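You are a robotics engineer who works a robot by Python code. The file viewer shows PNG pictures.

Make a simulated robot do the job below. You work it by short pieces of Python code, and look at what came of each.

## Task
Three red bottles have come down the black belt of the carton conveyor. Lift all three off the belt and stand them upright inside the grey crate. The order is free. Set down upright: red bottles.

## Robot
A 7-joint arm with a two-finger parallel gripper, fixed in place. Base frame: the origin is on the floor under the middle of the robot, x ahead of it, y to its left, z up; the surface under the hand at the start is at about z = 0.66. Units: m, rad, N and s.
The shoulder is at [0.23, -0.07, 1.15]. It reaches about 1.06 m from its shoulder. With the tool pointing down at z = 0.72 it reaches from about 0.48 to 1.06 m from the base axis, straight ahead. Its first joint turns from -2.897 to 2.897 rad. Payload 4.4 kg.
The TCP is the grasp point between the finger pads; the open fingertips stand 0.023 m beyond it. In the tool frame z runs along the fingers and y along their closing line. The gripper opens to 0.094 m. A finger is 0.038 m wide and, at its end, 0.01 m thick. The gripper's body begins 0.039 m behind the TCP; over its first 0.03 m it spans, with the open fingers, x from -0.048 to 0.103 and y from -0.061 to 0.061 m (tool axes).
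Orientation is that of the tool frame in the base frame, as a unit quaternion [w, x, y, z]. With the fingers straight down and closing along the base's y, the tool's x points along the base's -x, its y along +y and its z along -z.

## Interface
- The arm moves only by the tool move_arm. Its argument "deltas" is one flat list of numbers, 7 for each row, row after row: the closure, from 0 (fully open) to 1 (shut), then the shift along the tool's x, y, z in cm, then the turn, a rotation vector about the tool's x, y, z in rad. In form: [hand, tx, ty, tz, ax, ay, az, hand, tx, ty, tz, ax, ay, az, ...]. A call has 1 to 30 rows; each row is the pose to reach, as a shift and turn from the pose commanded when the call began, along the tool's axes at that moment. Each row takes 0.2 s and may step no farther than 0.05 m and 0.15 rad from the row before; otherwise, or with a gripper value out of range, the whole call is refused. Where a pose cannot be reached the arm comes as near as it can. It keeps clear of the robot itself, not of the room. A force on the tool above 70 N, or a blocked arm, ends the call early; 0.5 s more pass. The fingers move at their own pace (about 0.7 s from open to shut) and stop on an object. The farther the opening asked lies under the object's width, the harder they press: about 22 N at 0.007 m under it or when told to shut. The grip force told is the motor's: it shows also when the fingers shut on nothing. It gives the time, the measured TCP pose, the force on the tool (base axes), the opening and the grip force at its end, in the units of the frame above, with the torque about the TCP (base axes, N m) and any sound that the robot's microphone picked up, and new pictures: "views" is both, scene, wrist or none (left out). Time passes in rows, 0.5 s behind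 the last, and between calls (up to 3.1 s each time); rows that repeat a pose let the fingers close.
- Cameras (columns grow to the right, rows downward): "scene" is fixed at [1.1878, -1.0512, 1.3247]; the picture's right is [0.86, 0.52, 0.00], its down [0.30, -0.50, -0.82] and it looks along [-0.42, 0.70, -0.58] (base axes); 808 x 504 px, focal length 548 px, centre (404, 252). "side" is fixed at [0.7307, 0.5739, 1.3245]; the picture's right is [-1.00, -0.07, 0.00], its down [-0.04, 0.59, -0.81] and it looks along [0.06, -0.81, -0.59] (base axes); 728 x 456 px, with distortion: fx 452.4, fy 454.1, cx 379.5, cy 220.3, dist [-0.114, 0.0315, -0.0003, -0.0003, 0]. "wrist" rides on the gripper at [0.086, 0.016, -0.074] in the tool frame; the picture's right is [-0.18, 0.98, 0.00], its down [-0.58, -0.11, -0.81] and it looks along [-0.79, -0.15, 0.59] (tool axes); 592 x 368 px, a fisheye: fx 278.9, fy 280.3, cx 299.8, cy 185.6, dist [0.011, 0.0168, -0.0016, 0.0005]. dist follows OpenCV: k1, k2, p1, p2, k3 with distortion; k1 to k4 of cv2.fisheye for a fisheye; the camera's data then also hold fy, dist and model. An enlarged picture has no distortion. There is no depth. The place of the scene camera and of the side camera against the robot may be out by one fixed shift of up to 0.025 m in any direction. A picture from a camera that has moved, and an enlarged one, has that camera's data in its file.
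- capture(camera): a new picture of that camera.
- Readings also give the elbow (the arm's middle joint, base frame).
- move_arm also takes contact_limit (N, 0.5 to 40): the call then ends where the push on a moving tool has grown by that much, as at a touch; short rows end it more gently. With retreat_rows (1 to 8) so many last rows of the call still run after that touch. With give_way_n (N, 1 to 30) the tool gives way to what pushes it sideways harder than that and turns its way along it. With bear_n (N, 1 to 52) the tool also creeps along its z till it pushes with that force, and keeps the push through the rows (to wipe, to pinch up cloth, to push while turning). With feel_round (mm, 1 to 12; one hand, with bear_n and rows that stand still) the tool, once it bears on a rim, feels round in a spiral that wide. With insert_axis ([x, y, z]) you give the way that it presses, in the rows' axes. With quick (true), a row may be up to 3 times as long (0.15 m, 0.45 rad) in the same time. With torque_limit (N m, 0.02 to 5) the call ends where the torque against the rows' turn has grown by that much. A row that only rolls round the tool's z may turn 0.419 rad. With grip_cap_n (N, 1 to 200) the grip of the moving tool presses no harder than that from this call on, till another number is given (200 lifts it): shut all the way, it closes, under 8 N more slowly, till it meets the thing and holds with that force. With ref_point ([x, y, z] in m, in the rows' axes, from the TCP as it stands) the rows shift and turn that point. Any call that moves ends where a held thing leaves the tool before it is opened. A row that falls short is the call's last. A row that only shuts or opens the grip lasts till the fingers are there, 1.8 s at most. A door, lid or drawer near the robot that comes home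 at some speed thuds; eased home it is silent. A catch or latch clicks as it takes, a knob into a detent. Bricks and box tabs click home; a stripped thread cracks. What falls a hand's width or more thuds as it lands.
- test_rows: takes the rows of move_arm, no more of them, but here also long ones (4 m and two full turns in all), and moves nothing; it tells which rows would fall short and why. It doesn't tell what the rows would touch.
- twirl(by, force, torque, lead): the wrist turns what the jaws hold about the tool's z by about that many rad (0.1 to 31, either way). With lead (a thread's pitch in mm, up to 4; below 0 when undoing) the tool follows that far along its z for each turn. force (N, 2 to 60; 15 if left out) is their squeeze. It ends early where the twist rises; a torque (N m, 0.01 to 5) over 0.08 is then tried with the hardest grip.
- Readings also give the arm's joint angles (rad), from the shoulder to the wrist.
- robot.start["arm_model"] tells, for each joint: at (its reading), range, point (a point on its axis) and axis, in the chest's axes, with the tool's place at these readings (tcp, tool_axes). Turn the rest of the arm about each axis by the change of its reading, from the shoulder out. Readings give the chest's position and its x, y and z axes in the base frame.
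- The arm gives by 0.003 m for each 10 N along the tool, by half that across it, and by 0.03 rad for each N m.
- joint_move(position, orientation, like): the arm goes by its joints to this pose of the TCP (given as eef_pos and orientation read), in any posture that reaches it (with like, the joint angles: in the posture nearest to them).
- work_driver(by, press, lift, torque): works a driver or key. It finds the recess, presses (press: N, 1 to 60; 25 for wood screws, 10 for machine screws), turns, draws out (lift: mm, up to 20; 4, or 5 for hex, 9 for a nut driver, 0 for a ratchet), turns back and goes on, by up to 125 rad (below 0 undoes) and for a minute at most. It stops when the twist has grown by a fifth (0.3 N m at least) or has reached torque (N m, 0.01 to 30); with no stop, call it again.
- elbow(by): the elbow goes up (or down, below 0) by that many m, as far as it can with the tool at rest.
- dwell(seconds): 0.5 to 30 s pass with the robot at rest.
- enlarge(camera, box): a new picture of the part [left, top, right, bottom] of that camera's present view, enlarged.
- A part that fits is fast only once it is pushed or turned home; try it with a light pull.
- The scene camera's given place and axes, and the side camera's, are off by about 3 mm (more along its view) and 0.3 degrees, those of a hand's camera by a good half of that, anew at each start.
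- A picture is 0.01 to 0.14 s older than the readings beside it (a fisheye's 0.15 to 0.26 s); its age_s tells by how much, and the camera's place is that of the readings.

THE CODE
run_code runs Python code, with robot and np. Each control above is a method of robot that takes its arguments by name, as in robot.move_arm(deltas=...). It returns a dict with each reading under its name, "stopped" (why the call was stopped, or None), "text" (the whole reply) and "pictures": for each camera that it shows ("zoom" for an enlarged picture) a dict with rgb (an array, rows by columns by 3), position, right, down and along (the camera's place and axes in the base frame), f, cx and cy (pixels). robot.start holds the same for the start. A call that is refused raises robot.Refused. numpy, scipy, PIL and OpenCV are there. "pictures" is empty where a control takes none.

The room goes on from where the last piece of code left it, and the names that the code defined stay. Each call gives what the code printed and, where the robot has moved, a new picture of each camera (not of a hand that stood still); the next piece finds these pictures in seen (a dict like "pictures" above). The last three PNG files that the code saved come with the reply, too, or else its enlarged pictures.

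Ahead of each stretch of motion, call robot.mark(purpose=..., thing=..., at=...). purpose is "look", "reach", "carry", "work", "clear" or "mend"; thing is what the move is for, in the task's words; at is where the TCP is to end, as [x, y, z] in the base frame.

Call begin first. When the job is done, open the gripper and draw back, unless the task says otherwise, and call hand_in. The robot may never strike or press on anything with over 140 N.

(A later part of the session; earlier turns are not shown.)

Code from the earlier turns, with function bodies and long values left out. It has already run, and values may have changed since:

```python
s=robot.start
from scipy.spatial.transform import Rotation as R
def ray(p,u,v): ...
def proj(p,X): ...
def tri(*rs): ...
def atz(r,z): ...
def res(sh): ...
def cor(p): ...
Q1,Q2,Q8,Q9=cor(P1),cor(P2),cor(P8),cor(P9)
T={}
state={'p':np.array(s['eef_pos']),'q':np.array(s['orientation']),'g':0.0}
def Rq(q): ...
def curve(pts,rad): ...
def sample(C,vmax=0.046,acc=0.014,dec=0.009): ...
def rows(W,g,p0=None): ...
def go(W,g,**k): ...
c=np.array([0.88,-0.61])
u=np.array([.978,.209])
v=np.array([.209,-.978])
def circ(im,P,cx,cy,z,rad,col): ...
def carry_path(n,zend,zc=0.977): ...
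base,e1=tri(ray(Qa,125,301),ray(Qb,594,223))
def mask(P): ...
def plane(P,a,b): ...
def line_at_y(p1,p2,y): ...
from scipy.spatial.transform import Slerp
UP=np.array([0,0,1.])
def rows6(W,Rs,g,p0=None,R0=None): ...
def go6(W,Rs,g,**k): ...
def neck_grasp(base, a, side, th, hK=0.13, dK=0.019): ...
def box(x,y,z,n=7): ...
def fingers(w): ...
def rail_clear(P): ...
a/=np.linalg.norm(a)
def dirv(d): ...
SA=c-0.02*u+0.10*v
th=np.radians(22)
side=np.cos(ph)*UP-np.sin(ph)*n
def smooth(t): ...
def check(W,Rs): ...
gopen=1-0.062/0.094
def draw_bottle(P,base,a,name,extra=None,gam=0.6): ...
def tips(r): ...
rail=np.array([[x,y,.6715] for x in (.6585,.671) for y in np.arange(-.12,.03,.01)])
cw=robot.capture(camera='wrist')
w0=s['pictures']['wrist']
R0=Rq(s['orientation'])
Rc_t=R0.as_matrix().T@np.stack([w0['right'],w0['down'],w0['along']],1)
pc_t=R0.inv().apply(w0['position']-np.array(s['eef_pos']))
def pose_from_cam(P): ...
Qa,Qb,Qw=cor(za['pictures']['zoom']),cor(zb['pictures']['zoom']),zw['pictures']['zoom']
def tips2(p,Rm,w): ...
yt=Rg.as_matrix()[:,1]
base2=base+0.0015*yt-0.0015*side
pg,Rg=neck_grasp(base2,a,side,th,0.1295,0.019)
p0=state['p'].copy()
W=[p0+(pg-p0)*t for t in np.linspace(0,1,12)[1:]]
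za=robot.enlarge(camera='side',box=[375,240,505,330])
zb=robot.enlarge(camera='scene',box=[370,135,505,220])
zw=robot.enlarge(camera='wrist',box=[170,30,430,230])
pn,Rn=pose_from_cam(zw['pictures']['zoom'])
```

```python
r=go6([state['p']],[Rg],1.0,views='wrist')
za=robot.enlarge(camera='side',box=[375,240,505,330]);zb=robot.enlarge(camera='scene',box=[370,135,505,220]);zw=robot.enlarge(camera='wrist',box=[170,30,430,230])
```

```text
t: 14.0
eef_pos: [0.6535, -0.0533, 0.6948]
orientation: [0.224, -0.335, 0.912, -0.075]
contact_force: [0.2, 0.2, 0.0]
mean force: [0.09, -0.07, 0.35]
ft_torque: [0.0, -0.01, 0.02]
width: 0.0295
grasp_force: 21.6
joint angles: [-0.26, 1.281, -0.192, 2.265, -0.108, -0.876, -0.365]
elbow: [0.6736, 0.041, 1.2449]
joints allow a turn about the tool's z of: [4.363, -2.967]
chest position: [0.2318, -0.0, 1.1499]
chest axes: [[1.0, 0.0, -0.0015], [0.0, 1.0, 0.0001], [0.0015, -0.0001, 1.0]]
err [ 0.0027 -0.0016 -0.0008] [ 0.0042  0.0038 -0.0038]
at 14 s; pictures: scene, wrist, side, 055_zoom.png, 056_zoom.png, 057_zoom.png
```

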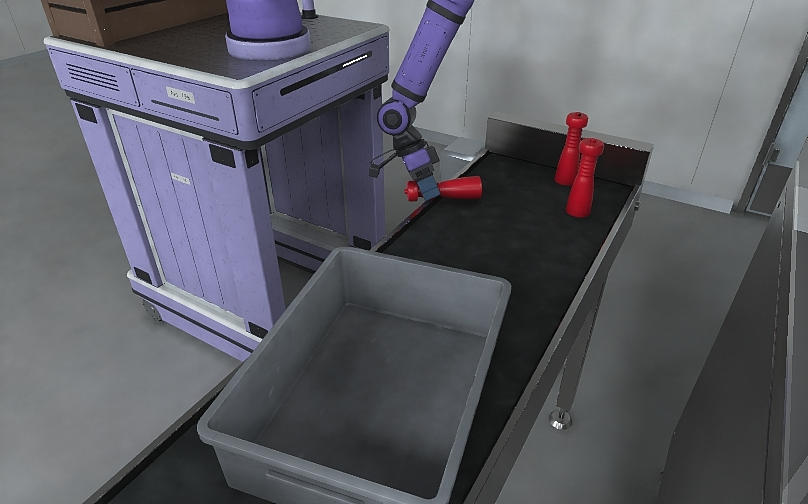

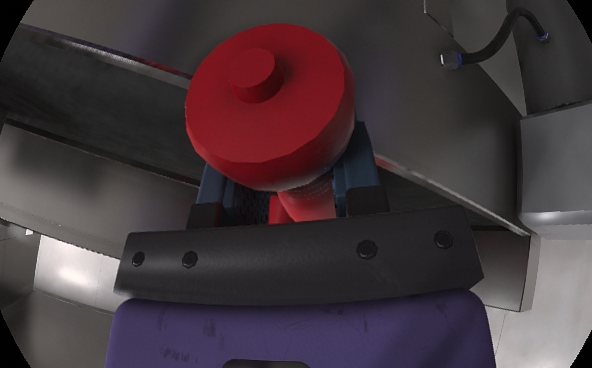

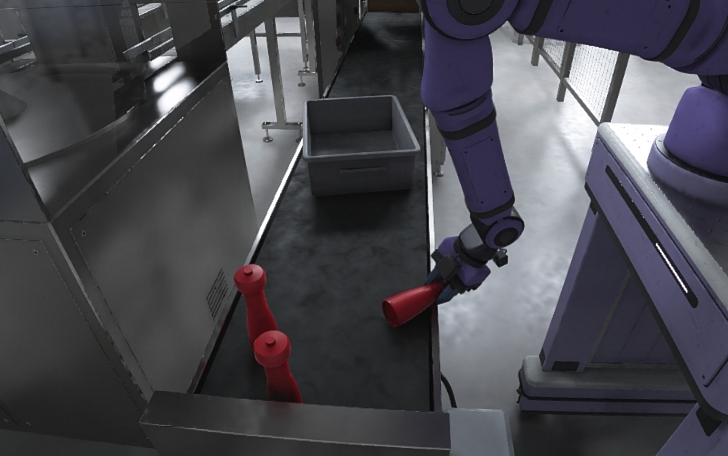

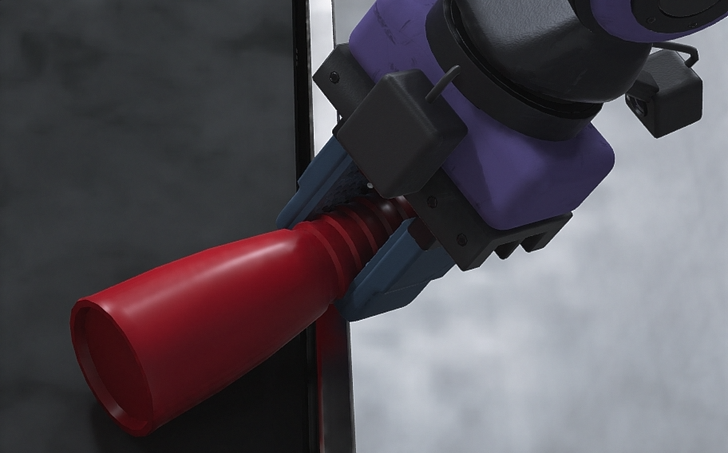

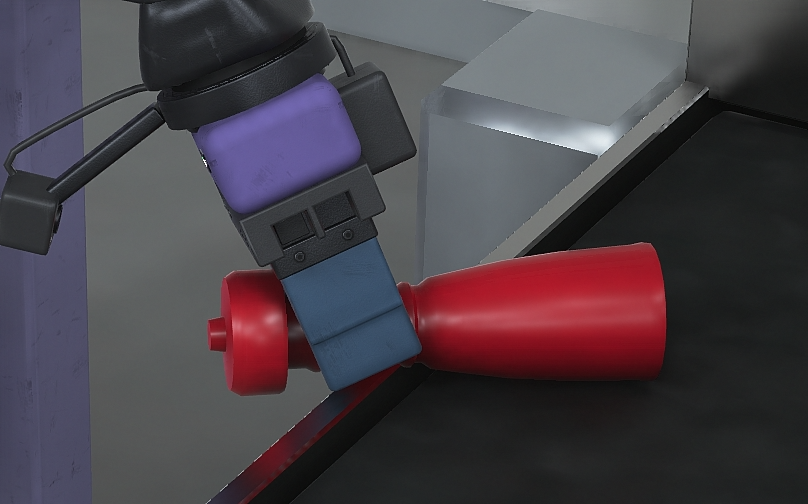

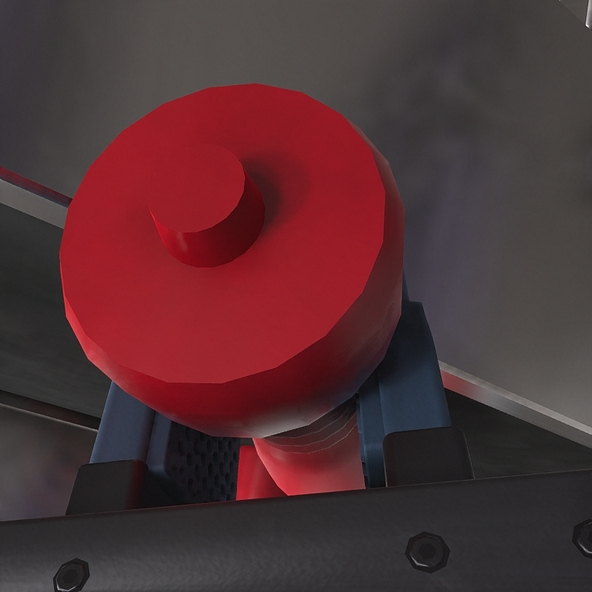

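```python
AM=s['arm_model'];CH=np.array(r['chest position']);CA=np.array(r['chest axes']).T
def fk(q):
    Rm=np.eye(3);t=np.zeros(3);pts=[];axs=[]
    for i in range(7):
        p=Rm@AM['point'][i]+t;x=Rm@AM['axis'][i];x/=np.linalg.norm(x);pts.append(p);axs.append(x)
        D=R.from_rotvec(x*(q[i]-AM['at'][i])).as_matrix();Rm=D@Rm;t=D@(t-p)+p
    return CH+CA@(Rm@AM['tcp']+t),R.from_matrix(CA@Rm@np.array(AM['tool_axes']).T),CH+np.array(pts)@CA.T,np.array(axs)@CA.T
print(fk(r['joint angles'])[0],r['eef_pos'])
def ik(q,p,Rm):
    q=np.array(q,float)
    for _ in range(60):
        pc,Rc,pts,axs=fk(q);e=np.r_[p-pc,0.3*(Rm*Rc.inv()).as_rotvec()]
        J=np.vstack([np.cross(axs,pc-pts).T,0.3*axs.T]);q+=0.5*J.T@np.linalg.solve(J@J.T+1e-5*np.eye(6),e)
    return q,np.linalg.norm(e)
b_t=Rg.inv().apply(base2-pg);a_t=Rg.inv().apply(a);print(b_t,a_t)
_,Ru=neck_grasp(base,UP,dirv(102),th)
sl=Slerp([0,1],R.concatenate([Rg,Ru]));print((Rg.inv()*Ru).magnitude())
N=20;W=[];Rs=[];q=np.array(r['joint angles']);bend=np.array([0.80,-0.13])
def trap(t,k=0.22):
    t=np.clip(t,0,1);vm=1/(1-k)
    return vm*t*t/(2*k) if t<k else (1-vm*(1-t)**2/(2*k) if t>1-k else vm*(t-k/2))
for i in range(1,N+1):
    t=i/N;Ri=sl(float(trap(t)));ai=Ri.apply(a_t)
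    zb_=base2[2]-0.027+0.027*np.sqrt(max(0,1-ai[2]**2))+0.007*smooth(t*6)+0.008*smooth((t-.7)/.3)
    bi=np.r_[base2[:2]+(bend-base2[:2])*smooth((t-.08)/.92),zb_]
    pi=bi-Ri.apply(b_t);W.append(pi);Rs.append(Ri)
    q,e=ik(q,pi,Ri);pts=fk(q)[2]
    print(i,pi,q.round(2),'wrist',pts[5].round(2),'elb',pts[3].round(2),round(rail_clear(pi+Ri.apply(fingers(.03))),4))
check(W,Rs);Wup,Rup=W,Rs
print(robot.test_rows(deltas=rows6(W,Rs,1))['text'])
pp=np.r_[SA,.665]-Ru.apply(b_t)
for P in (W[-1]+[0,-.1,.15],pp+[0,0.2,.16],pp+[0,0,.16],pp):
    q,e=ik(q,P,Ru);pts=fk(q)[2];print(P,q.round(2),e,'wrist',pts[5].round(2),'elb',pts[3].round(2))
print(robot.test_rows(deltas=rows6(W+[W[-1]+[0,-.1,.15],pp+[0,0,.16],pp],Rs+[Ru]*3,1))['text'])
```

```text
[ 0.6522 -0.053   0.6968] [0.6535, -0.0533, 0.6948]
[-0.1082 -0.      0.0539] [ 0.9272  0.     -0.3746]
1.7350885239697484
1 [ 0.6512 -0.0521  0.6984] [-0.27  1.28 -0.2   2.27 -0.1  -0.87 -0.37] wrist [ 0.57 -0.05  0.86] elb [0.67 0.05 1.25] 0.0041
2 [ 0.6525 -0.0533  0.7052] [-0.29  1.26 -0.21  2.27 -0.09 -0.83 -0.39] wrist [ 0.57 -0.05  0.86] elb [0.67 0.05 1.25] 0.0093
3 [ 0.6555 -0.0569  0.7138] [-0.32  1.23 -0.24  2.28 -0.08 -0.77 -0.41] wrist [ 0.58 -0.05  0.87] elb [0.66 0.07 1.27] 0.0154
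4 [ 0.6605 -0.0626  0.7227] [-0.37  1.21 -0.28  2.27 -0.07 -0.68 -0.45] wrist [ 0.59 -0.04  0.89] elb [0.66 0.08 1.28] 0.0218
5 [ 0.6675 -0.0696  0.7331] [-0.42  1.19 -0.33  2.26 -0.05 -0.57 -0.49] wrist [ 0.61 -0.04  0.9 ] elb [0.64 0.1  1.29] 0.0306
6 [ 0.6758 -0.077   0.7432] [-0.48  1.18 -0.39  2.24 -0.04 -0.47 -0.54] wrist [ 0.62 -0.03  0.91] elb [0.63 0.12 1.29] 0.0403
7 [ 0.6849 -0.0846  0.7526] [-0.54  1.19 -0.45  2.21 -0.04 -0.36 -0.58] wrist [ 0.64 -0.03  0.91] elb [0.62 0.14 1.29] 0.0488
8 [ 0.6949 -0.0921  0.7612] [-0.6   1.2  -0.52  2.18 -0.05 -0.26 -0.62] wrist [ 0.65 -0.02  0.92] elb [0.61 0.16 1.29] 0.0576
9 [ 0.7055 -0.0992  0.7689] [-0.65  1.22 -0.57  2.15 -0.06 -0.17 -0.65] wrist [ 0.67 -0.02  0.92] elb [0.6  0.18 1.28] 0.0667
10 [ 0.7165 -0.1058  0.7757] [-0.7   1.25 -0.63  2.11 -0.07 -0.08 -0.68] wrist [ 0.68 -0.01  0.92] elb [0.59 0.2  1.27] 0.0759
11 [ 0.7277 -0.1116  0.7813] [-0.74  1.28 -0.68  2.07 -0.1  -0.   -0.71] wrist [ 0.7  -0.01  0.92] elb [0.59 0.22 1.25] 0.0839
12 [ 0.739  -0.1164  0.7858] [-0.77  1.32 -0.73  2.03 -0.12  0.08 -0.73] wrist [ 0.71 -0.    0.92] elb [0.58 0.23 1.24] 0.0887
13 [ 0.7502 -0.12    0.7891] [-0.81  1.37 -0.77  1.99 -0.15  0.15 -0.75] wrist [0.72 0.01 0.91] elb [0.57 0.24 1.22] 0.0927
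14 [ 0.761  -0.1222  0.7912] [-0.83  1.41 -0.8   1.94 -0.18  0.22 -0.77] wrist [0.73 0.01 0.9 ] elb [0.56 0.25 1.2 ] 0.0959
15 [ 0.7713 -0.1228  0.7925] [-0.86  1.46 -0.83  1.9  -0.21  0.28 -0.79] wrist [0.74 0.02 0.89] elb [0.56 0.26 1.17] 0.0988
16 [ 0.7808 -0.1219  0.7934] [-0.88  1.51 -0.86  1.86 -0.24  0.34 -0.82] wrist [0.75 0.03 0.88] elb [0.55 0.27 1.15] 0.1017
17 [ 0.7884 -0.1211  0.794 ] [-0.9   1.54 -0.88  1.83 -0.27  0.39 -0.83] wrist [0.76 0.03 0.87] elb [0.55 0.28 1.14] 0.1041
18 [ 0.7937 -0.1208  0.7945] [-0.91  1.57 -0.89  1.81 -0.29  0.42 -0.85] wrist [0.76 0.04 0.87] elb [0.54 0.28 1.12] 0.106
19 [ 0.797  -0.1207  0.7949] [-0.92  1.59 -0.9   1.79 -0.31  0.44 -0.86] wrist [0.76 0.04 0.86] elb [0.54 0.28 1.12] 0.1073
20 [ 0.798  -0.1208  0.7951] [-0.92  1.59 -0.91  1.79 -0.31  0.44 -0.86] wrist [0.76 0.04 0.86] elb [0.54 0.28 1.12] 0.1078
20 rows; max step 0.01517413168650431 0.11122362333139446
every row is in reach
[ 0.798  -0.2208  0.9451] [-0.83  1.39 -1.09  1.99 -0.44  0.25 -1.  ] 2.0925568860986358e-16 wrist [ 0.76 -0.06  1.01] elb [0.57 0.25 1.21]
[ 0.8794 -0.5027  0.9455] [-0.24  1.47 -1.14  1.55 -0.54  0.1  -1.1 ] 3.530963053896941e-16 wrist [ 0.85 -0.34  1.01] elb [0.69 0.01 1.18]
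[ 0.8794 -0.7027  0.9455] [ 0.19  1.48 -1.05  1.13 -0.62  0.13 -1.22] 2.888714119299627e-16 wrist [ 0.85 -0.54  1.01] elb [ 0.68 -0.19  1.17]
[ 0.8794 -0.7027  0.7855] [ 0.25  1.78 -1.12  0.88 -0.54  0.21 -1.07] 3.8109122955842566e-16 wrist [ 0.85 -0.54  0.85] elb [ 0.66 -0.22  1.04]
every row is in reach
at 14 s; pictures: scene, wrist, side
```

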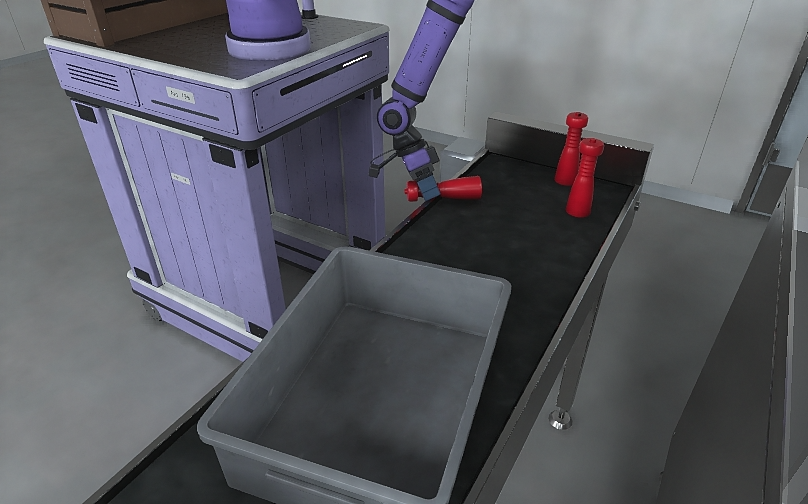

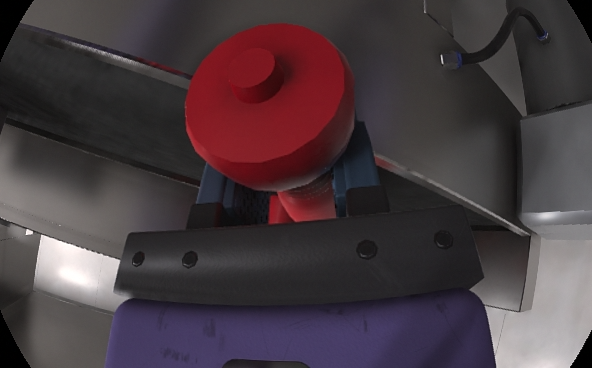

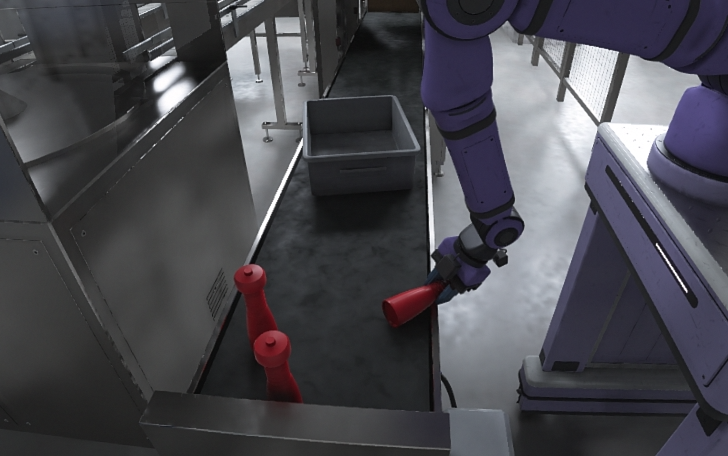

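```python
robot.mark(purpose='mend',thing='fallen red bottle',at=Wup[-1].tolist())
r=go6(Wup,Rup,1.0,views='both')
za=robot.enlarge(camera='side',box=[280,160,440,300]);zb=robot.enlarge(camera='scene',box=[400,130,570,255])
```

```text
t: 18.3
eef_pos: [0.7986, -0.1212, 0.7952]
orientation: [0.351, 0.645, -0.521, 0.435]
contact_force: [-0.3, -1.1, -0.4]
ft_torque: [0.0, 0.0, -0.02]
width: 0.0295
grasp_force: 22.5
joint angles: [-0.916, 1.587, -0.902, 1.794, -0.321, 0.44, -0.848]
elbow: [0.538, 0.2799, 1.1154]
joints allow a turn about the tool's z of: [2.967, -2.793]
chest position: [0.2318, 0.0005, 1.1499]
chest axes: [[1.0, 0.0, -0.0015], [0.0, 1.0, -0.0003], [0.0015, 0.0003, 1.0]]
err [ 0.0006 -0.0004  0.0001] [ 0.0006 -0.0004  0.0028]
at 18 s; pictures: scene, wrist, side, 063_zoom.png, 064_zoom.png
```

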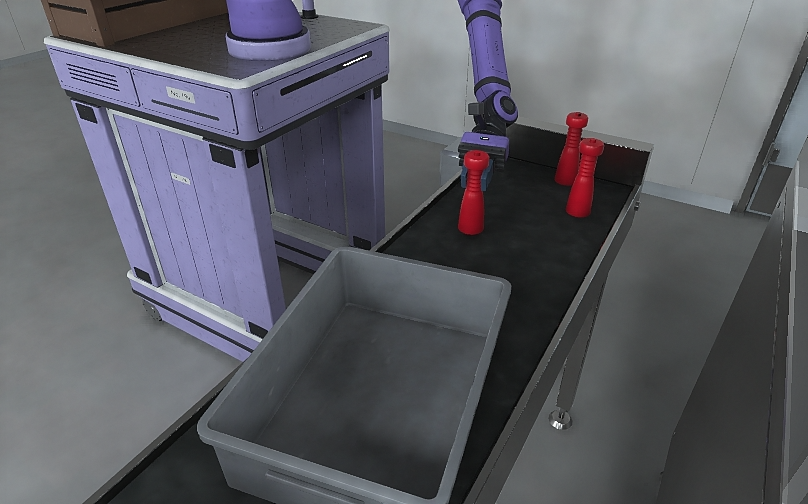

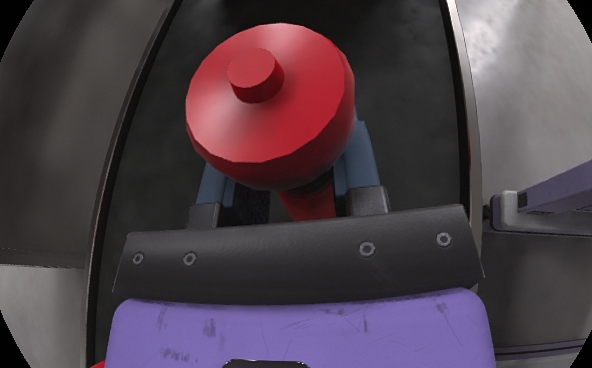

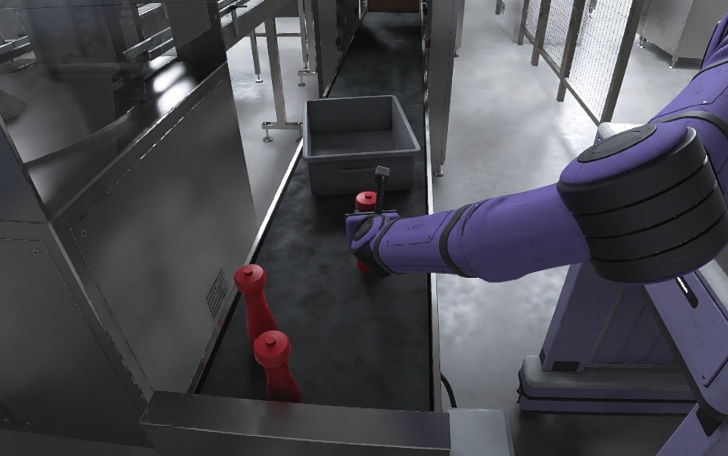

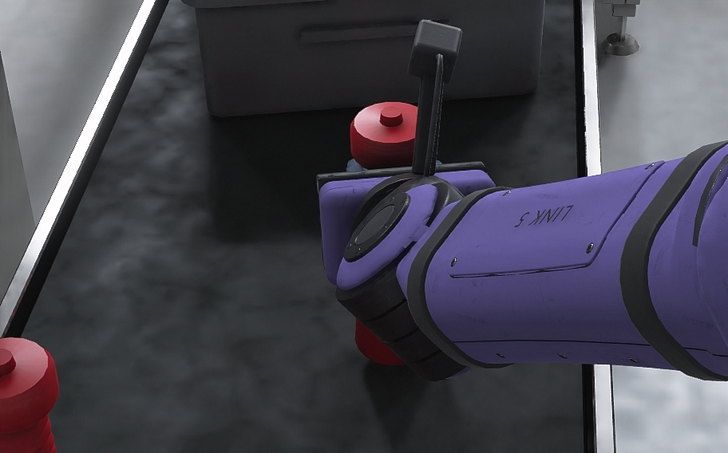

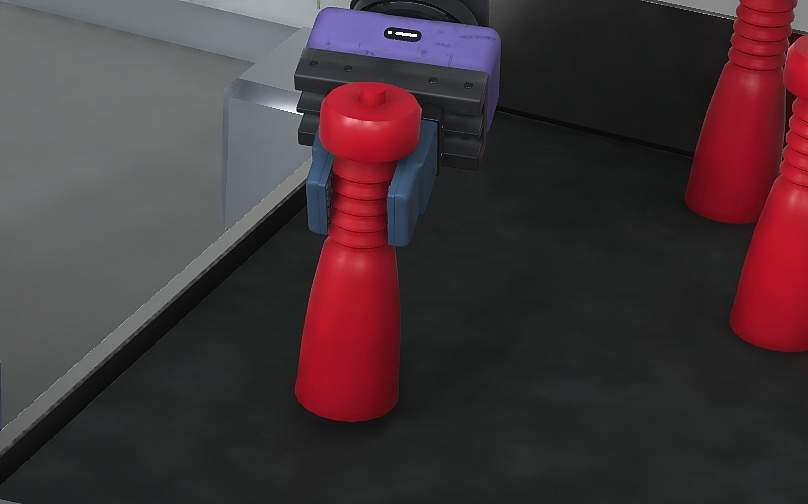

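```python
zb=robot.enlarge(camera='scene',box=[400,140,550,245]);Qb=cor(zb['pictures']['zoom'])
pn,Rn=pose_from_cam(robot.capture(camera='wrist')['pictures']['wrist'])
draw_bottle(Qb,pn+Rn.apply(b_t),UP,'b.png',tips2(pn,Rn,.03))
za=robot.enlarge(camera='side',box=[280,80,450,215]);Qa=cor(za['pictures']['zoom'])
def crate_pts(hu,hv,z):
    return np.array([np.r_[c+su*hu*u+t*hv*v,z] for su in (-1,1) for t in np.linspace(-1,1,9)]+[np.r_[c+t*hu*u+sv*hv*v,z] for sv in (-1,1) for t in np.linspace(-1,1,9)])
draw_bottle(Qa,pn+Rn.apply(b_t),UP,'a.png',crate_pts(.137,.188,.778))
zs=robot.enlarge(camera='scene',box=[170,230,540,504])
draw_bottle(cor(zs['pictures']['zoom']),np.r_[c+0.12*v,.665],UP,'w.png',np.vstack([crate_pts(.137,.188,.778),crate_pts(.13,.18,.665)]))
sd0=cor(s['pictures']['side'])
print('end stop +x front top',tri(ray(Q1,722,212),ray(sd0,155,392)),'back',tri(ray(Q1,737,184),ray(sd0,139,425)))
print('end stop -x front top',tri(ray(Q1,116,84),ray(sd0,449,413)),'back',tri(ray(Q1,146,63),ray(sd0,451,448)))
```

```text
end stop +x front top (array([1.0676, 0.2543, 0.7594]), [0.0029843981840246034, 0.002984398184024769]) back (array([1.0674, 0.3042, 0.7588]), [0.00289756921045283, 0.0028975692104522013])
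end stop -x front top (array([0.6604, 0.2529, 0.7615]), [0.0010856159859316521, 0.0010856159859314735]) back (array([0.6611, 0.3014, 0.7615]), [0.002333011509004717, 0.002333011509004628])
at 18 s; pictures: b.png, a.png, w.png
```

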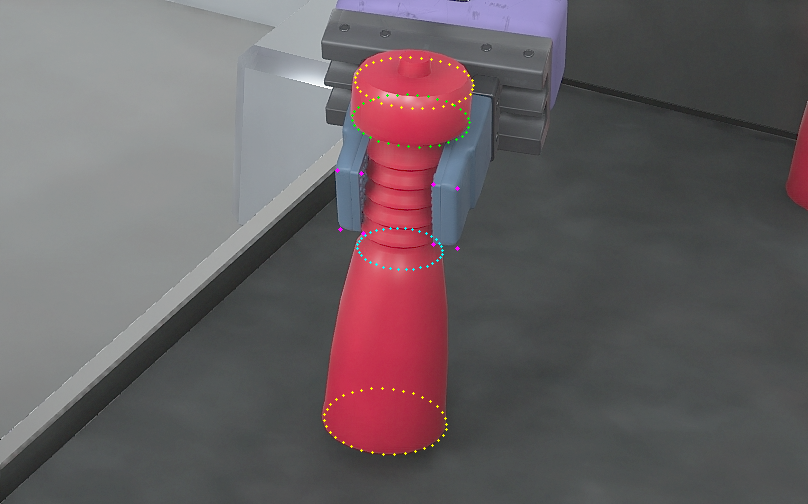

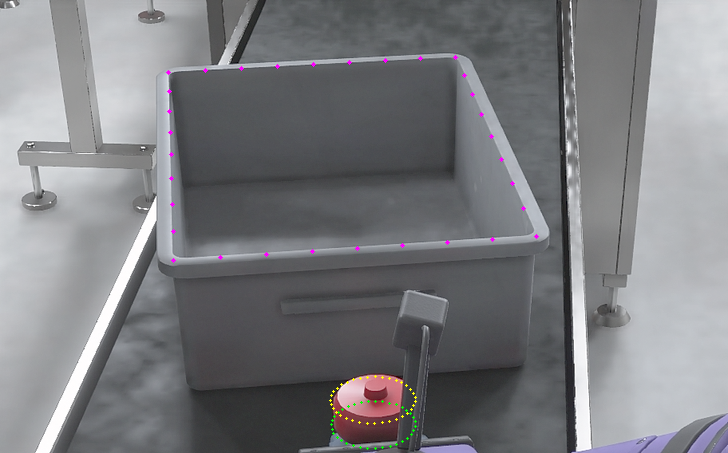

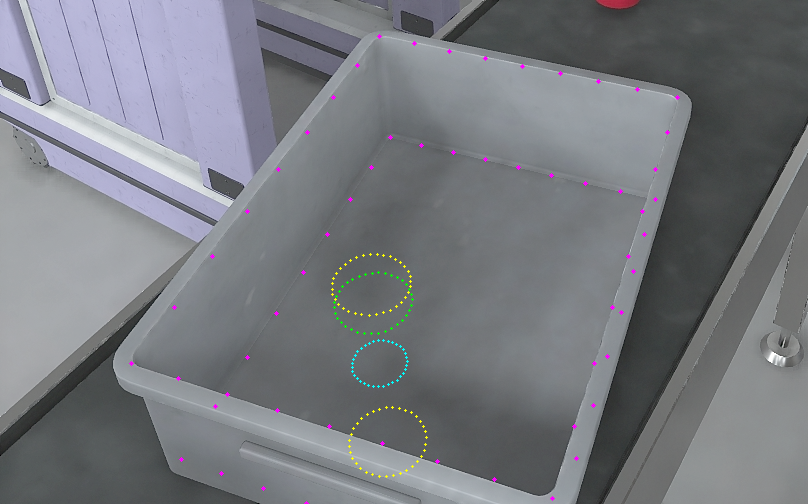

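```python
SA=c-0.005*u+0.12*v
pp,Rp=neck_grasp(np.r_[SA,0.678],UP,dirv(110),th,0.1295,0.019)
p0=state['p'].copy();zc=0.94
W=sample(curve([p0,np.r_[p0[:2]+[0.003,-0.02],zc],np.r_[pp[:2],zc],pp],[(0.14,0.18),(0.10,0.09)]),vmax=0.04,acc=0.009,dec=0.008)
sl=Slerp([0,1],R.concatenate([state['R'],Rp]));Rs=[sl(float(smooth((i+1)/(len(W)-5)))) for i in range(len(W))]
check(W,Rs);q=np.array(r['joint angles'])
for w,Ri in zip(W,Rs):
    q,e=ik(q,w,Ri);pts=fk(q)[2];print((w+Ri.apply(b_t)).round(3),q.round(2),pts[5].round(2),pts[3].round(2))
t=robot.test_rows(deltas=rows6(list(W)+[pp-[0,0,.02]],Rs+[Rp],1))['text'];print(t)
assert 'every row is in reach' in t
robot.mark(purpose='carry',thing='red bottle',at=(pp-[0,0,.013]).tolist())
r=go6(W,Rs,1.0,views='both')
za=robot.enlarge(camera='side',box=[280,60,450,200]);zb=robot.enlarge(camera='scene',box=[180,230,540,480])
```

```text
25 rows; max step 0.03888737243079816 0.010437068926926139
[ 0.8   -0.131  0.679] [-0.92  1.58 -0.91  1.8  -0.32  0.44 -0.85] [0.76 0.04 0.87] [0.54 0.28 1.12]
[ 0.8   -0.133  0.692] [-0.92  1.56 -0.92  1.82 -0.33  0.43 -0.86] [0.76 0.04 0.88] [0.54 0.28 1.13]
[ 0.801 -0.138  0.714] [-0.92  1.53 -0.94  1.85 -0.35  0.41 -0.88] [0.76 0.03 0.9 ] [0.54 0.28 1.15]
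[ 0.803 -0.15   0.741] [-0.91  1.49 -0.97  1.89 -0.37  0.38 -0.91] [0.76 0.02 0.93] [0.54 0.28 1.16]
[ 0.807 -0.173  0.771] [-0.89  1.46 -1.01  1.92 -0.4   0.33 -0.94] [ 0.77 -0.    0.96] [0.55 0.27 1.18]
[ 0.812 -0.204  0.794] [-0.85  1.44 -1.05  1.94 -0.43  0.28 -0.96] [ 0.77 -0.04  0.98] [0.56 0.26 1.19]
[ 0.818 -0.239  0.808] [-0.8   1.44 -1.09  1.94 -0.46  0.21 -0.98] [ 0.78 -0.07  1.  ] [0.58 0.24 1.19]
[ 0.825 -0.277  0.816] [-0.74  1.45 -1.12  1.93 -0.48  0.15 -0.99] [ 0.78 -0.11  1.  ] [0.6  0.22 1.19]
[ 0.831 -0.315  0.819] [-0.67  1.47 -1.15  1.91 -0.49  0.08 -1.  ] [ 0.78 -0.15  1.01] [0.62 0.19 1.18]
[ 0.837 -0.354  0.82 ] [-0.6   1.5  -1.18  1.88 -0.5   0.03 -1.01] [ 0.79 -0.19  1.01] [0.64 0.16 1.17]
[ 0.844 -0.392  0.82 ] [-0.53  1.52 -1.2   1.83 -0.51 -0.02 -1.02] [ 0.79 -0.23  1.01] [0.65 0.13 1.16]
[ 0.85 -0.43  0.82] [-0.46  1.54 -1.22  1.79 -0.52 -0.06 -1.03] [ 0.8  -0.26  1.01] [0.67 0.1  1.15]
[ 0.857 -0.469  0.82 ] [-0.38  1.56 -1.24  1.73 -0.52 -0.1  -1.04] [ 0.8  -0.3   1.01] [0.68 0.07 1.14]
[ 0.863 -0.507  0.82 ] [-0.31  1.57 -1.25  1.66 -0.53 -0.12 -1.05] [ 0.81 -0.34  1.01] [0.69 0.03 1.14]
[ 0.87  -0.545  0.82 ] [-0.22  1.58 -1.26  1.59 -0.54 -0.14 -1.06] [ 0.81 -0.38  1.01] [ 0.69 -0.    1.13]
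[ 0.876 -0.584  0.82 ] [-0.14  1.58 -1.26  1.51 -0.56 -0.14 -1.07] [ 0.82 -0.42  1.01] [ 0.7  -0.04  1.13]
[ 0.882 -0.622  0.82 ] [-0.05  1.58 -1.25  1.41 -0.58 -0.13 -1.08] [ 0.82 -0.46  1.01] [ 0.7  -0.08  1.13]
[ 0.889 -0.66   0.817] [ 0.04  1.57 -1.23  1.3  -0.61 -0.11 -1.09] [ 0.83 -0.5   1.  ] [ 0.69 -0.13  1.14]
[ 0.895 -0.696  0.803] [ 0.13  1.59 -1.2   1.18 -0.63 -0.07 -1.1 ] [ 0.84 -0.53  0.99] [ 0.69 -0.17  1.13]
[ 0.899 -0.72   0.774] [ 0.21  1.63 -1.18  1.05 -0.63 -0.03 -1.1 ] [ 0.84 -0.56  0.96] [ 0.68 -0.2   1.11]
[ 0.9   -0.728  0.741] [ 0.24  1.69 -1.18  0.97 -0.61  0.01 -1.08] [ 0.84 -0.56  0.93] [ 0.67 -0.22  1.08]
[ 0.9   -0.728  0.714] [ 0.26  1.74 -1.2   0.92 -0.59  0.03 -1.06] [ 0.84 -0.57  0.9 ] [ 0.66 -0.22  1.06]
[ 0.9   -0.728  0.694] [ 0.27  1.77 -1.21  0.88 -0.58  0.05 -1.04] [ 0.84 -0.57  0.88] [ 0.66 -0.23  1.04]
[ 0.9   -0.728  0.682] [ 0.28  1.79 -1.21  0.86 -0.57  0.06 -1.04] [ 0.84 -0.57  0.87] [ 0.65 -0.23  1.03]
[ 0.9   -0.728  0.678] [ 0.29  1.8  -1.22  0.85 -0.57  0.06 -1.03] [ 0.84 -0.57  0.86] [ 0.65 -0.23  1.03]
every row is in reach
t: 24.4
eef_pos: [0.8972, -0.719, 0.7968]
orientation: [0.319, 0.679, -0.477, 0.457]
contact_force: [0.0, -0.5, -0.7]
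ft_torque: [0.01, 0.03, -0.01]
width: 0.0295
grasp_force: 22.1
joint angles: [0.279, 1.796, -1.213, 0.86, -0.599, 0.059, -1.005]
elbow: [0.6514, -0.2312, 1.0328]
joints allow a turn about the tool's z of: [5.585, -2.618]
chest position: [0.2321, -0.0015, 1.1487]
chest axes: [[1.0, 0.0, -0.0016], [0.0, 1.0, 0.001], [0.0016, -0.001, 1.0]]
err [ 0.0002  0.0005 -0.0017] [ 0.0047 -0.0013 -0.0012]
at 24 s; pictures: scene, wrist, side, 072_zoom.png, 073_zoom.png
```

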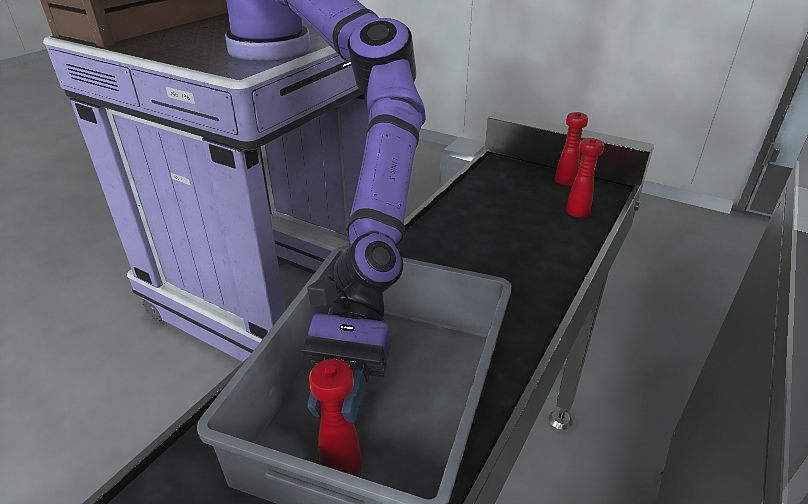

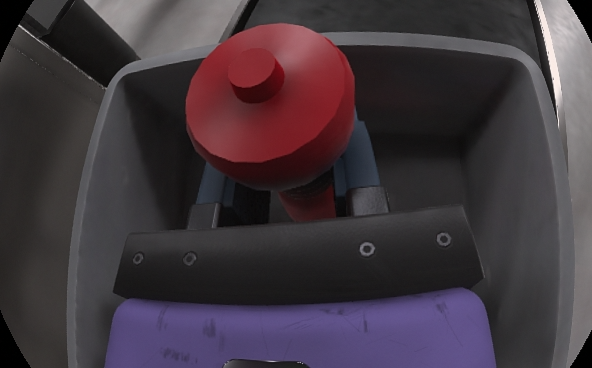

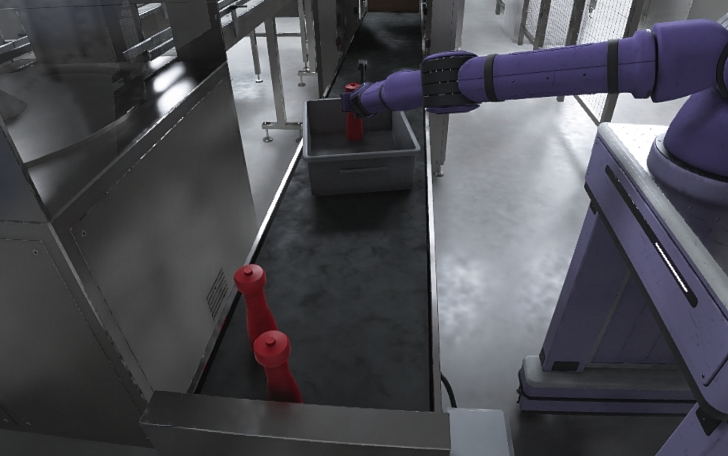

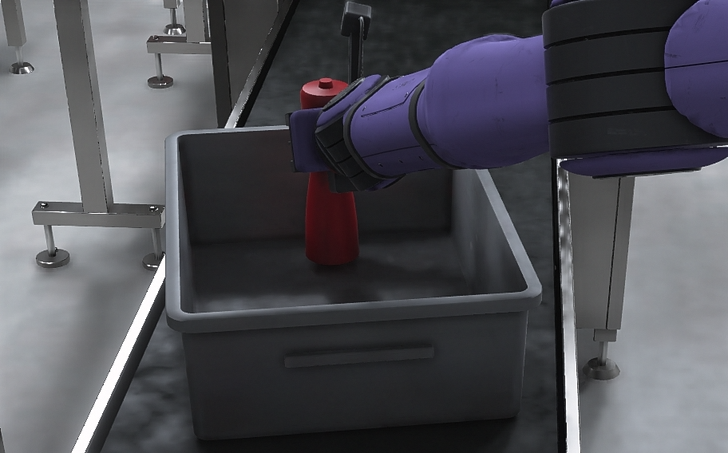

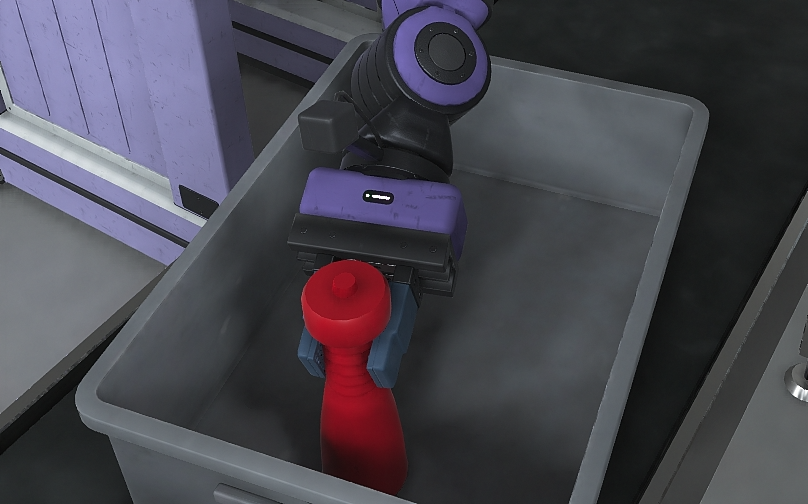

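```python
def lower(d=0.018,step=0.002):
    p0=state['p'].copy();k=int(round(d/step));W=[p0-UP*step*(i+1) for i in range(k)]
    return go6(W,[state['R']]*k,1.0,contact_limit=3,views='wrist')
r=lower()
```

```text
t: 26.5
eef_pos: [0.8988, -0.7196, 0.7854]
orientation: [0.32, 0.678, -0.478, 0.457]
contact_force: [0.4, 0.4, -0.7]
ft_torque: [-0.01, 0.01, -0.01]
width: 0.0295
grasp_force: 22.0
joint angles: [0.293, 1.815, -1.213, 0.824, -0.597, 0.08, -1.0]
elbow: [0.6487, -0.2345, 1.0226]
joints allow a turn about the tool's z of: [5.585, -2.443]
chest position: [0.232, -0.0015, 1.1487]
chest axes: [[1.0, 0.0, -0.0016], [0.0, 1.0, 0.001], [0.0016, -0.001, 1.0]]
stopped in row 8: the force on the tool changed by as much as was asked; the commanded pose now lies on the row's line, as far along as the tool got
err [ 0.0018 -0.0001  0.0049] [ 0.0036 -0.0019 -0.0044]
at 26 s; pictures: scene, wrist, side
```

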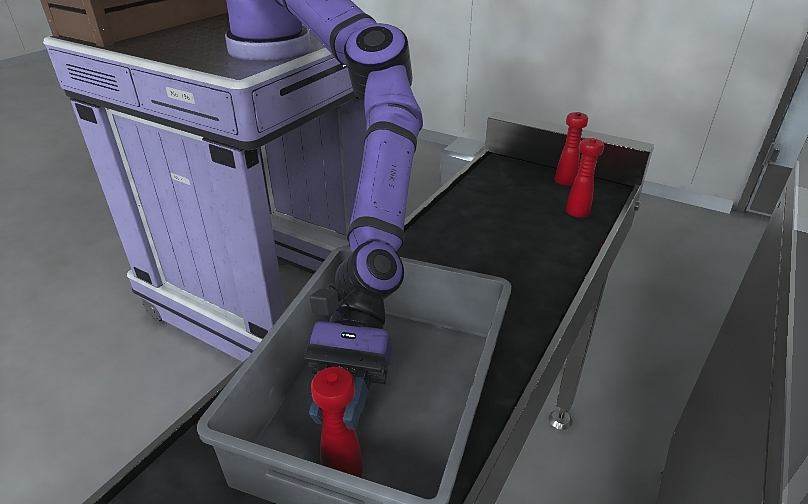

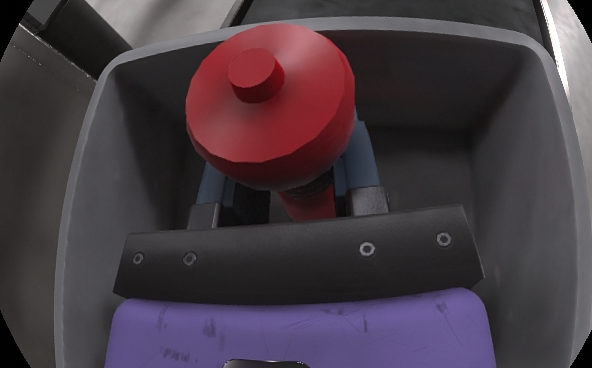

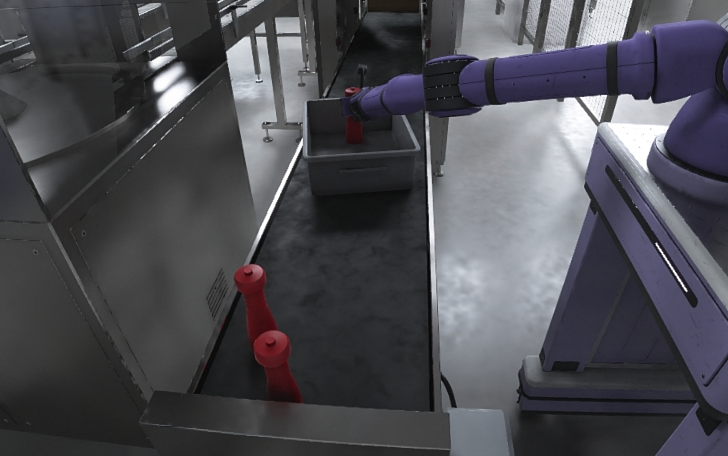

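```python
state['p']=np.r_[pp[:2],0.7856];state['R']=Rp
def hand_pts(w):
    t=np.linspace(0,2*np.pi,16)
    cyl=np.array([[rr*np.cos(k),rr*np.sin(k),z] for k in t for z,rr in ((-.10,.042),(-.13,.045),(-.15,.055),(-.177,.062),(-.2,.055))])
    return np.vstack([fingers(w)[::3],box((-.026,.026),(-.061,.061),(-.095,-.039)),box((-.048,-.02),(-.022,.022),(-.10,-.05),4),box((.068,.106),(-.004,.036),(-.10,-.058),4),cyl])
def bottle_clear(P,b):
    h=P[:,2]-b[2];rad=np.interp(h,[0,.05,.09,.1455,.146,.17,.1701,.176],[.027,.024,.0165,.0165,.0245,.0245,.007,.007])
    dr=np.hypot(P[:,0]-b[0],P[:,1]-b[1])-rad;dz=np.maximum(h-.176,0)
    return np.where(dz>0,np.hypot(np.maximum(dr-.017,0),dz),dr).min()
def stop_clear(P):
    lo=np.array([.658,.252,.5]);hi=np.array([1.07,.305,.762]);return np.linalg.norm(np.maximum(np.maximum(lo-P,P-hi),0),axis=1).min()
def crate_clear(P):
    d=P[:,:2]-c;uu=abs(d@u);vv=abs(d@v);m=np.maximum(uu-.137,vv-.188)
    dh=np.where(m<0,-m,np.maximum(m-.014,0));return np.hypot(dh,np.maximum(P[:,2]-.78,0)).min()
Bs={k:np.r_[T[k][:2]+[0.001,0.0005],0.660] for k in 'BC'};Bs['A']=np.r_[SA,.6645]
th2=np.radians(22)
def plan_reach(name,ang,via,back=0.09,pre=0.10):
    pg,Rg=neck_grasp(Bs[name],UP,dirv(ang),th2,0.1285,0.021);z1=Rg.as_matrix()[:,2];z0=state['R'].as_matrix()[:,2];p0=state['p']
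    C_=curve([p0,p0-back*z0]+via+[pg-pre*z1,pg],[(0.04,0.08)]+[(0.12,0.12)]*len(via)+[(0.08,0.05)])
    W=sample(C_,vmax=0.046,acc=0.010,dec=0.008)
    d=np.cumsum(np.linalg.norm(np.diff(np.vstack([p0,W]),axis=0),axis=1))
    sl=Slerp([0,1],R.concatenate([state['R'],Rg]));Rs=[sl(float(trap((di-0.15)/(d[-1]-0.15-0.09)))) for di in d]
    return W,Rs,pg,Rg
def report(W,Rs,w,q,skip=None):
    for p_,Ri in zip(W,Rs):
        q,e=ik(q,p_,Ri);pts=fk(q)[2];H=p_+Ri.apply(hand_pts(w))
        print(p_.round(3),q.round(2),'elb',pts[3].round(2),{k:round(float(bottle_clear(H,b)),3) for k,b in Bs.items() if k!=skip},round(stop_clear(H),3),round(crate_clear(H),3))
    return q
W,Rs,pgC,RgC=plan_reach('C',172,[np.array([0.85,-0.45,0.86])]);check(W,Rs);report(W,Rs,.066,r['joint angles'])
print(robot.test_rows(deltas=rows6(W,Rs,0.3))['text'])
W2,Rs2,pgB,RgB=plan_reach('B',188,[np.array([0.84,-0.45,0.86])]);check(W2,Rs2);report(W2,Rs2,.056,r['joint angles'],'C')
print(robot.test_rows(deltas=rows6(W2[-30:],Rs2[-30:],0.3))['text'])
```

```text
25 rows; max step 0.04538538598285446 0.09524352786702618
[ 0.895 -0.715  0.788] [ 0.28  1.82 -1.23  0.85 -0.59  0.07 -0.99] elb [ 0.65 -0.23  1.02] {'B': 0.699, 'C': 0.577, 'A': 0.016} 0.768 0.051
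[ 0.89  -0.701  0.793] [ 0.22  1.83 -1.26  0.94 -0.57  0.02 -0.96] elb [ 0.66 -0.21  1.02] {'B': 0.686, 'C': 0.564, 'A': 0.015} 0.755 0.059
[ 0.882 -0.68   0.803] [ 0.14  1.83 -1.3   1.06 -0.54 -0.04 -0.93] elb [ 0.67 -0.17  1.02] {'B': 0.665, 'C': 0.545, 'A': 0.016} 0.734 0.059
[ 0.873 -0.648  0.814] [ 0.04  1.84 -1.32  1.2  -0.52 -0.1  -0.91] elb [ 0.68 -0.13  1.02] {'B': 0.635, 'C': 0.516, 'A': 0.039} 0.705 0.058
[ 0.866 -0.607  0.826] [-0.07  1.83 -1.32  1.34 -0.5  -0.14 -0.9 ] elb [ 0.68 -0.08  1.02] {'B': 0.595, 'C': 0.479, 'A': 0.077} 0.665 0.056
[ 0.861 -0.563  0.836] [-0.17  1.82 -1.31  1.46 -0.49 -0.17 -0.9 ] elb [ 0.68 -0.03  1.02] {'B': 0.553, 'C': 0.439, 'A': 0.117} 0.623 0.055
[ 0.857 -0.519  0.845] [-0.28  1.82 -1.31  1.57 -0.47 -0.21 -0.89] elb [0.67 0.01 1.02] {'B': 0.512, 'C': 0.402, 'A': 0.159} 0.583 0.047
[ 0.854 -0.474  0.85 ] [-0.38  1.85 -1.33  1.67 -0.44 -0.28 -0.89] elb [0.66 0.06 1.01] {'B': 0.472, 'C': 0.369, 'A': 0.2} 0.543 0.045
[ 0.853 -0.428  0.853] [-0.49  1.89 -1.35  1.76 -0.39 -0.36 -0.89] elb [0.64 0.1  0.99] {'B': 0.436, 'C': 0.341, 'A': 0.24} 0.505 0.048
[ 0.853 -0.383  0.853] [-0.59  1.94 -1.37  1.83 -0.34 -0.45 -0.9 ] elb [0.61 0.14 0.97] {'B': 0.404, 'C': 0.317, 'A': 0.281} 0.469 0.047
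[ 0.854 -0.338  0.851] [-0.69  1.98 -1.37  1.89 -0.29 -0.51 -0.91] elb [0.58 0.17 0.96] {'B': 0.374, 'C': 0.293, 'A': 0.323} 0.433 0.058
[ 0.856 -0.292  0.847] [-0.78  2.02 -1.37  1.93 -0.25 -0.57 -0.92] elb [0.56 0.19 0.94] {'B': 0.346, 'C': 0.271, 'A': 0.365} 0.398 0.088
[ 0.858 -0.247  0.844] [-0.87  2.05 -1.36  1.97 -0.21 -0.61 -0.93] elb [0.53 0.22 0.93] {'B': 0.316, 'C': 0.242, 'A': 0.408} 0.365 0.125
[ 0.86  -0.202  0.84 ] [-0.95  2.08 -1.36  1.99 -0.17 -0.65 -0.94] elb [0.5  0.24 0.92] {'B': 0.29, 'C': 0.211, 'A': 0.453} 0.334 0.164
[ 0.862 -0.157  0.837] [-1.04  2.1  -1.35  2.01 -0.14 -0.68 -0.96] elb [0.47 0.25 0.91] {'B': 0.26, 'C': 0.176, 'A': 0.497} 0.302 0.204
[ 0.863 -0.112  0.833] [-1.11  2.12 -1.35  2.01 -0.12 -0.71 -0.97] elb [0.44 0.26 0.9 ] {'B': 0.226, 'C': 0.144, 'A': 0.543} 0.271 0.245
[ 0.865 -0.066  0.83 ] [-1.18  2.14 -1.35  2.01 -0.09 -0.73 -0.98] elb [0.41 0.27 0.89] {'B': 0.188, 'C': 0.106, 'A': 0.589} 0.241 0.287
[ 0.867 -0.021  0.826] [-1.25  2.14 -1.35  2.   -0.08 -0.73 -0.99] elb [0.39 0.29 0.89] {'B': 0.148, 'C': 0.07, 'A': 0.633} 0.208 0.33
[0.869 0.024 0.822] [-1.3   2.13 -1.35  1.97 -0.09 -0.69 -0.99] elb [0.37 0.3  0.9 ] {'B': 0.107, 'C': 0.048, 'A': 0.676} 0.168 0.373
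[0.879 0.065 0.816] [-1.33  2.1  -1.35  1.91 -0.12 -0.62 -0.99] elb [0.36 0.31 0.91] {'B': 0.066, 'C': 0.039, 'A': 0.715} 0.128 0.411
[0.904 0.086 0.804] [-1.3   2.08 -1.37  1.81 -0.14 -0.54 -0.98] elb [0.38 0.31 0.91] {'B': 0.037, 'C': 0.027, 'A': 0.734} 0.105 0.424
[0.929 0.084 0.793] [-1.24  2.09 -1.39  1.73 -0.14 -0.51 -0.99] elb [0.4  0.3  0.91] {'B': 0.034, 'C': 0.016, 'A': 0.731} 0.103 0.417
[0.948 0.081 0.786] [-1.19  2.1  -1.41  1.67 -0.14 -0.49 -0.99] elb [0.42 0.29 0.91] {'B': 0.034, 'C': 0.017, 'A': 0.729} 0.103 0.41
[0.959 0.08  0.781] [-1.16  2.1  -1.42  1.63 -0.14 -0.48 -0.99] elb [0.43 0.28 0.91] {'B': 0.034, 'C': 0.014, 'A': 0.727} 0.103 0.406
[0.963 0.079 0.779] [-1.15  2.1  -1.42  1.62 -0.14 -0.47 -0.99] elb [0.43 0.28 0.91] {'B': 0.034, 'C': 0.009, 'A': 0.727} 0.103 0.405
every row is in reach
28 rows; max step 0.044391281258787454 0.10058402039307322
[ 0.895 -0.715  0.788] [ 0.28  1.82 -1.23  0.85 -0.59  0.07 -0.99] elb [ 0.65 -0.23  1.02] {'B': 0.699, 'A': 0.012} 0.768 0.052
[ 0.891 -0.702  0.793] [ 0.22  1.83 -1.26  0.93 -0.57  0.02 -0.96] elb [ 0.66 -0.21  1.02] {'B': 0.687, 'A': 0.01} 0.756 0.059
[ 0.883 -0.681  0.802] [ 0.15  1.83 -1.3   1.05 -0.55 -0.04 -0.93] elb [ 0.67 -0.17  1.02] {'B': 0.667, 'A': 0.011} 0.736 0.059
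[ 0.874 -0.651  0.813] [ 0.05  1.84 -1.32  1.19 -0.52 -0.1  -0.91] elb [ 0.67 -0.13  1.02] {'B': 0.638, 'A': 0.035} 0.708 0.059
[ 0.865 -0.612  0.825] [-0.06  1.84 -1.33  1.33 -0.5  -0.14 -0.9 ] elb [ 0.68 -0.08  1.02] {'B': 0.6, 'A': 0.071} 0.67 0.055
[ 0.858 -0.569  0.835] [-0.16  1.83 -1.32  1.46 -0.48 -0.17 -0.9 ] elb [ 0.68 -0.04  1.02] {'B': 0.559, 'A': 0.112} 0.629 0.057
[ 0.851 -0.526  0.843] [-0.27  1.83 -1.32  1.57 -0.47 -0.21 -0.89] elb [0.67 0.01 1.02] {'B': 0.519, 'A': 0.154} 0.589 0.047
[ 0.846 -0.483  0.85 ] [-0.37  1.85 -1.33  1.67 -0.44 -0.28 -0.89] elb [0.66 0.05 1.01] {'B': 0.481, 'A': 0.195} 0.55 0.044
[ 0.841 -0.439  0.853] [-0.48  1.89 -1.35  1.77 -0.39 -0.36 -0.89] elb [0.64 0.1  0.99] {'B': 0.446, 'A': 0.236} 0.513 0.05
[ 0.837 -0.394  0.854] [-0.58  1.95 -1.36  1.86 -0.33 -0.46 -0.9 ] elb [0.61 0.13 0.97] {'B': 0.416, 'A': 0.277} 0.477 0.048
[ 0.834 -0.35   0.853] [-0.68  2.   -1.36  1.93 -0.28 -0.54 -0.91] elb [0.58 0.16 0.95] {'B': 0.389, 'A': 0.318} 0.444 0.057
[ 0.831 -0.306  0.85 ] [-0.78  2.04 -1.36  1.99 -0.22 -0.61 -0.93] elb [0.55 0.19 0.93] {'B': 0.365, 'A': 0.359} 0.41 0.085
[ 0.829 -0.262  0.847] [-0.88  2.08 -1.35  2.04 -0.18 -0.67 -0.94] elb [0.52 0.22 0.92] {'B': 0.34, 'A': 0.402} 0.379 0.122
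[ 0.826 -0.217  0.844] [-0.97  2.11 -1.33  2.08 -0.13 -0.72 -0.95] elb [0.49 0.24 0.9 ] {'B': 0.319, 'A': 0.445} 0.349 0.161
[ 0.823 -0.173  0.842] [-1.07  2.13 -1.32  2.11 -0.1  -0.76 -0.96] elb [0.45 0.25 0.89] {'B': 0.29, 'A': 0.489} 0.319 0.201
[ 0.821 -0.129  0.839] [-1.16  2.15 -1.31  2.13 -0.06 -0.8  -0.98] elb [0.42 0.27 0.88] {'B': 0.258, 'A': 0.534} 0.29 0.242
[ 0.818 -0.085  0.836] [-1.24  2.17 -1.3   2.14 -0.03 -0.83 -0.99] elb [0.39 0.28 0.88] {'B': 0.223, 'A': 0.579} 0.262 0.285
[ 0.815 -0.041  0.833] [-1.32  2.18 -1.29  2.15 -0.   -0.85 -1.01] elb [0.36 0.28 0.87] {'B': 0.189, 'A': 0.621} 0.231 0.328
[0.813 0.004 0.83 ] [-1.39  2.2  -1.29  2.14  0.02 -0.87 -1.02] elb [0.34 0.29 0.87] {'B': 0.155, 'A': 0.66} 0.193 0.369
[0.81  0.048 0.827] [-1.45  2.2  -1.3   2.13  0.04 -0.89 -1.04] elb [0.31 0.29 0.87] {'B': 0.115, 'A': 0.7} 0.154 0.407
[0.807 0.092 0.824] [-1.51  2.19 -1.3   2.1   0.03 -0.87 -1.05] elb [0.29 0.3  0.87] {'B': 0.081, 'A': 0.742} 0.116 0.446
[0.806 0.136 0.82 ] [-1.56  2.17 -1.31  2.07  0.01 -0.82 -1.05] elb [0.28 0.31 0.88] {'B': 0.057, 'A': 0.785} 0.078 0.487
[0.814 0.176 0.814] [-1.57  2.14 -1.32  2.   -0.02 -0.74 -1.05] elb [0.27 0.32 0.89] {'B': 0.041, 'A': 0.822} 0.045 0.523
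[0.837 0.198 0.803] [-1.54  2.13 -1.34  1.91 -0.03 -0.68 -1.06] elb [0.28 0.32 0.89] {'B': 0.022, 'A': 0.841} 0.022 0.54
[0.861 0.203 0.793] [-1.48  2.14 -1.37  1.83 -0.03 -0.65 -1.06] elb [0.31 0.31 0.89] {'B': 0.012, 'A': 0.842} 0.012 0.539
[0.878 0.205 0.786] [-1.44  2.14 -1.39  1.77 -0.03 -0.62 -1.06] elb [0.32 0.31 0.89] {'B': 0.012, 'A': 0.842} 0.007 0.538
[0.889 0.207 0.781] [-1.41  2.14 -1.4   1.73 -0.03 -0.61 -1.07] elb [0.33 0.31 0.89] {'B': 0.012, 'A': 0.843} 0.003 0.537
[0.893 0.207 0.779] [-1.4   2.14 -1.41  1.72 -0.03 -0.6  -1.07] elb [0.34 0.31 0.89] {'B': 0.009, 'A': 0.843} 0.003 0.536
every row is in reach
at 26 s; pictures: scene, wrist, side
```

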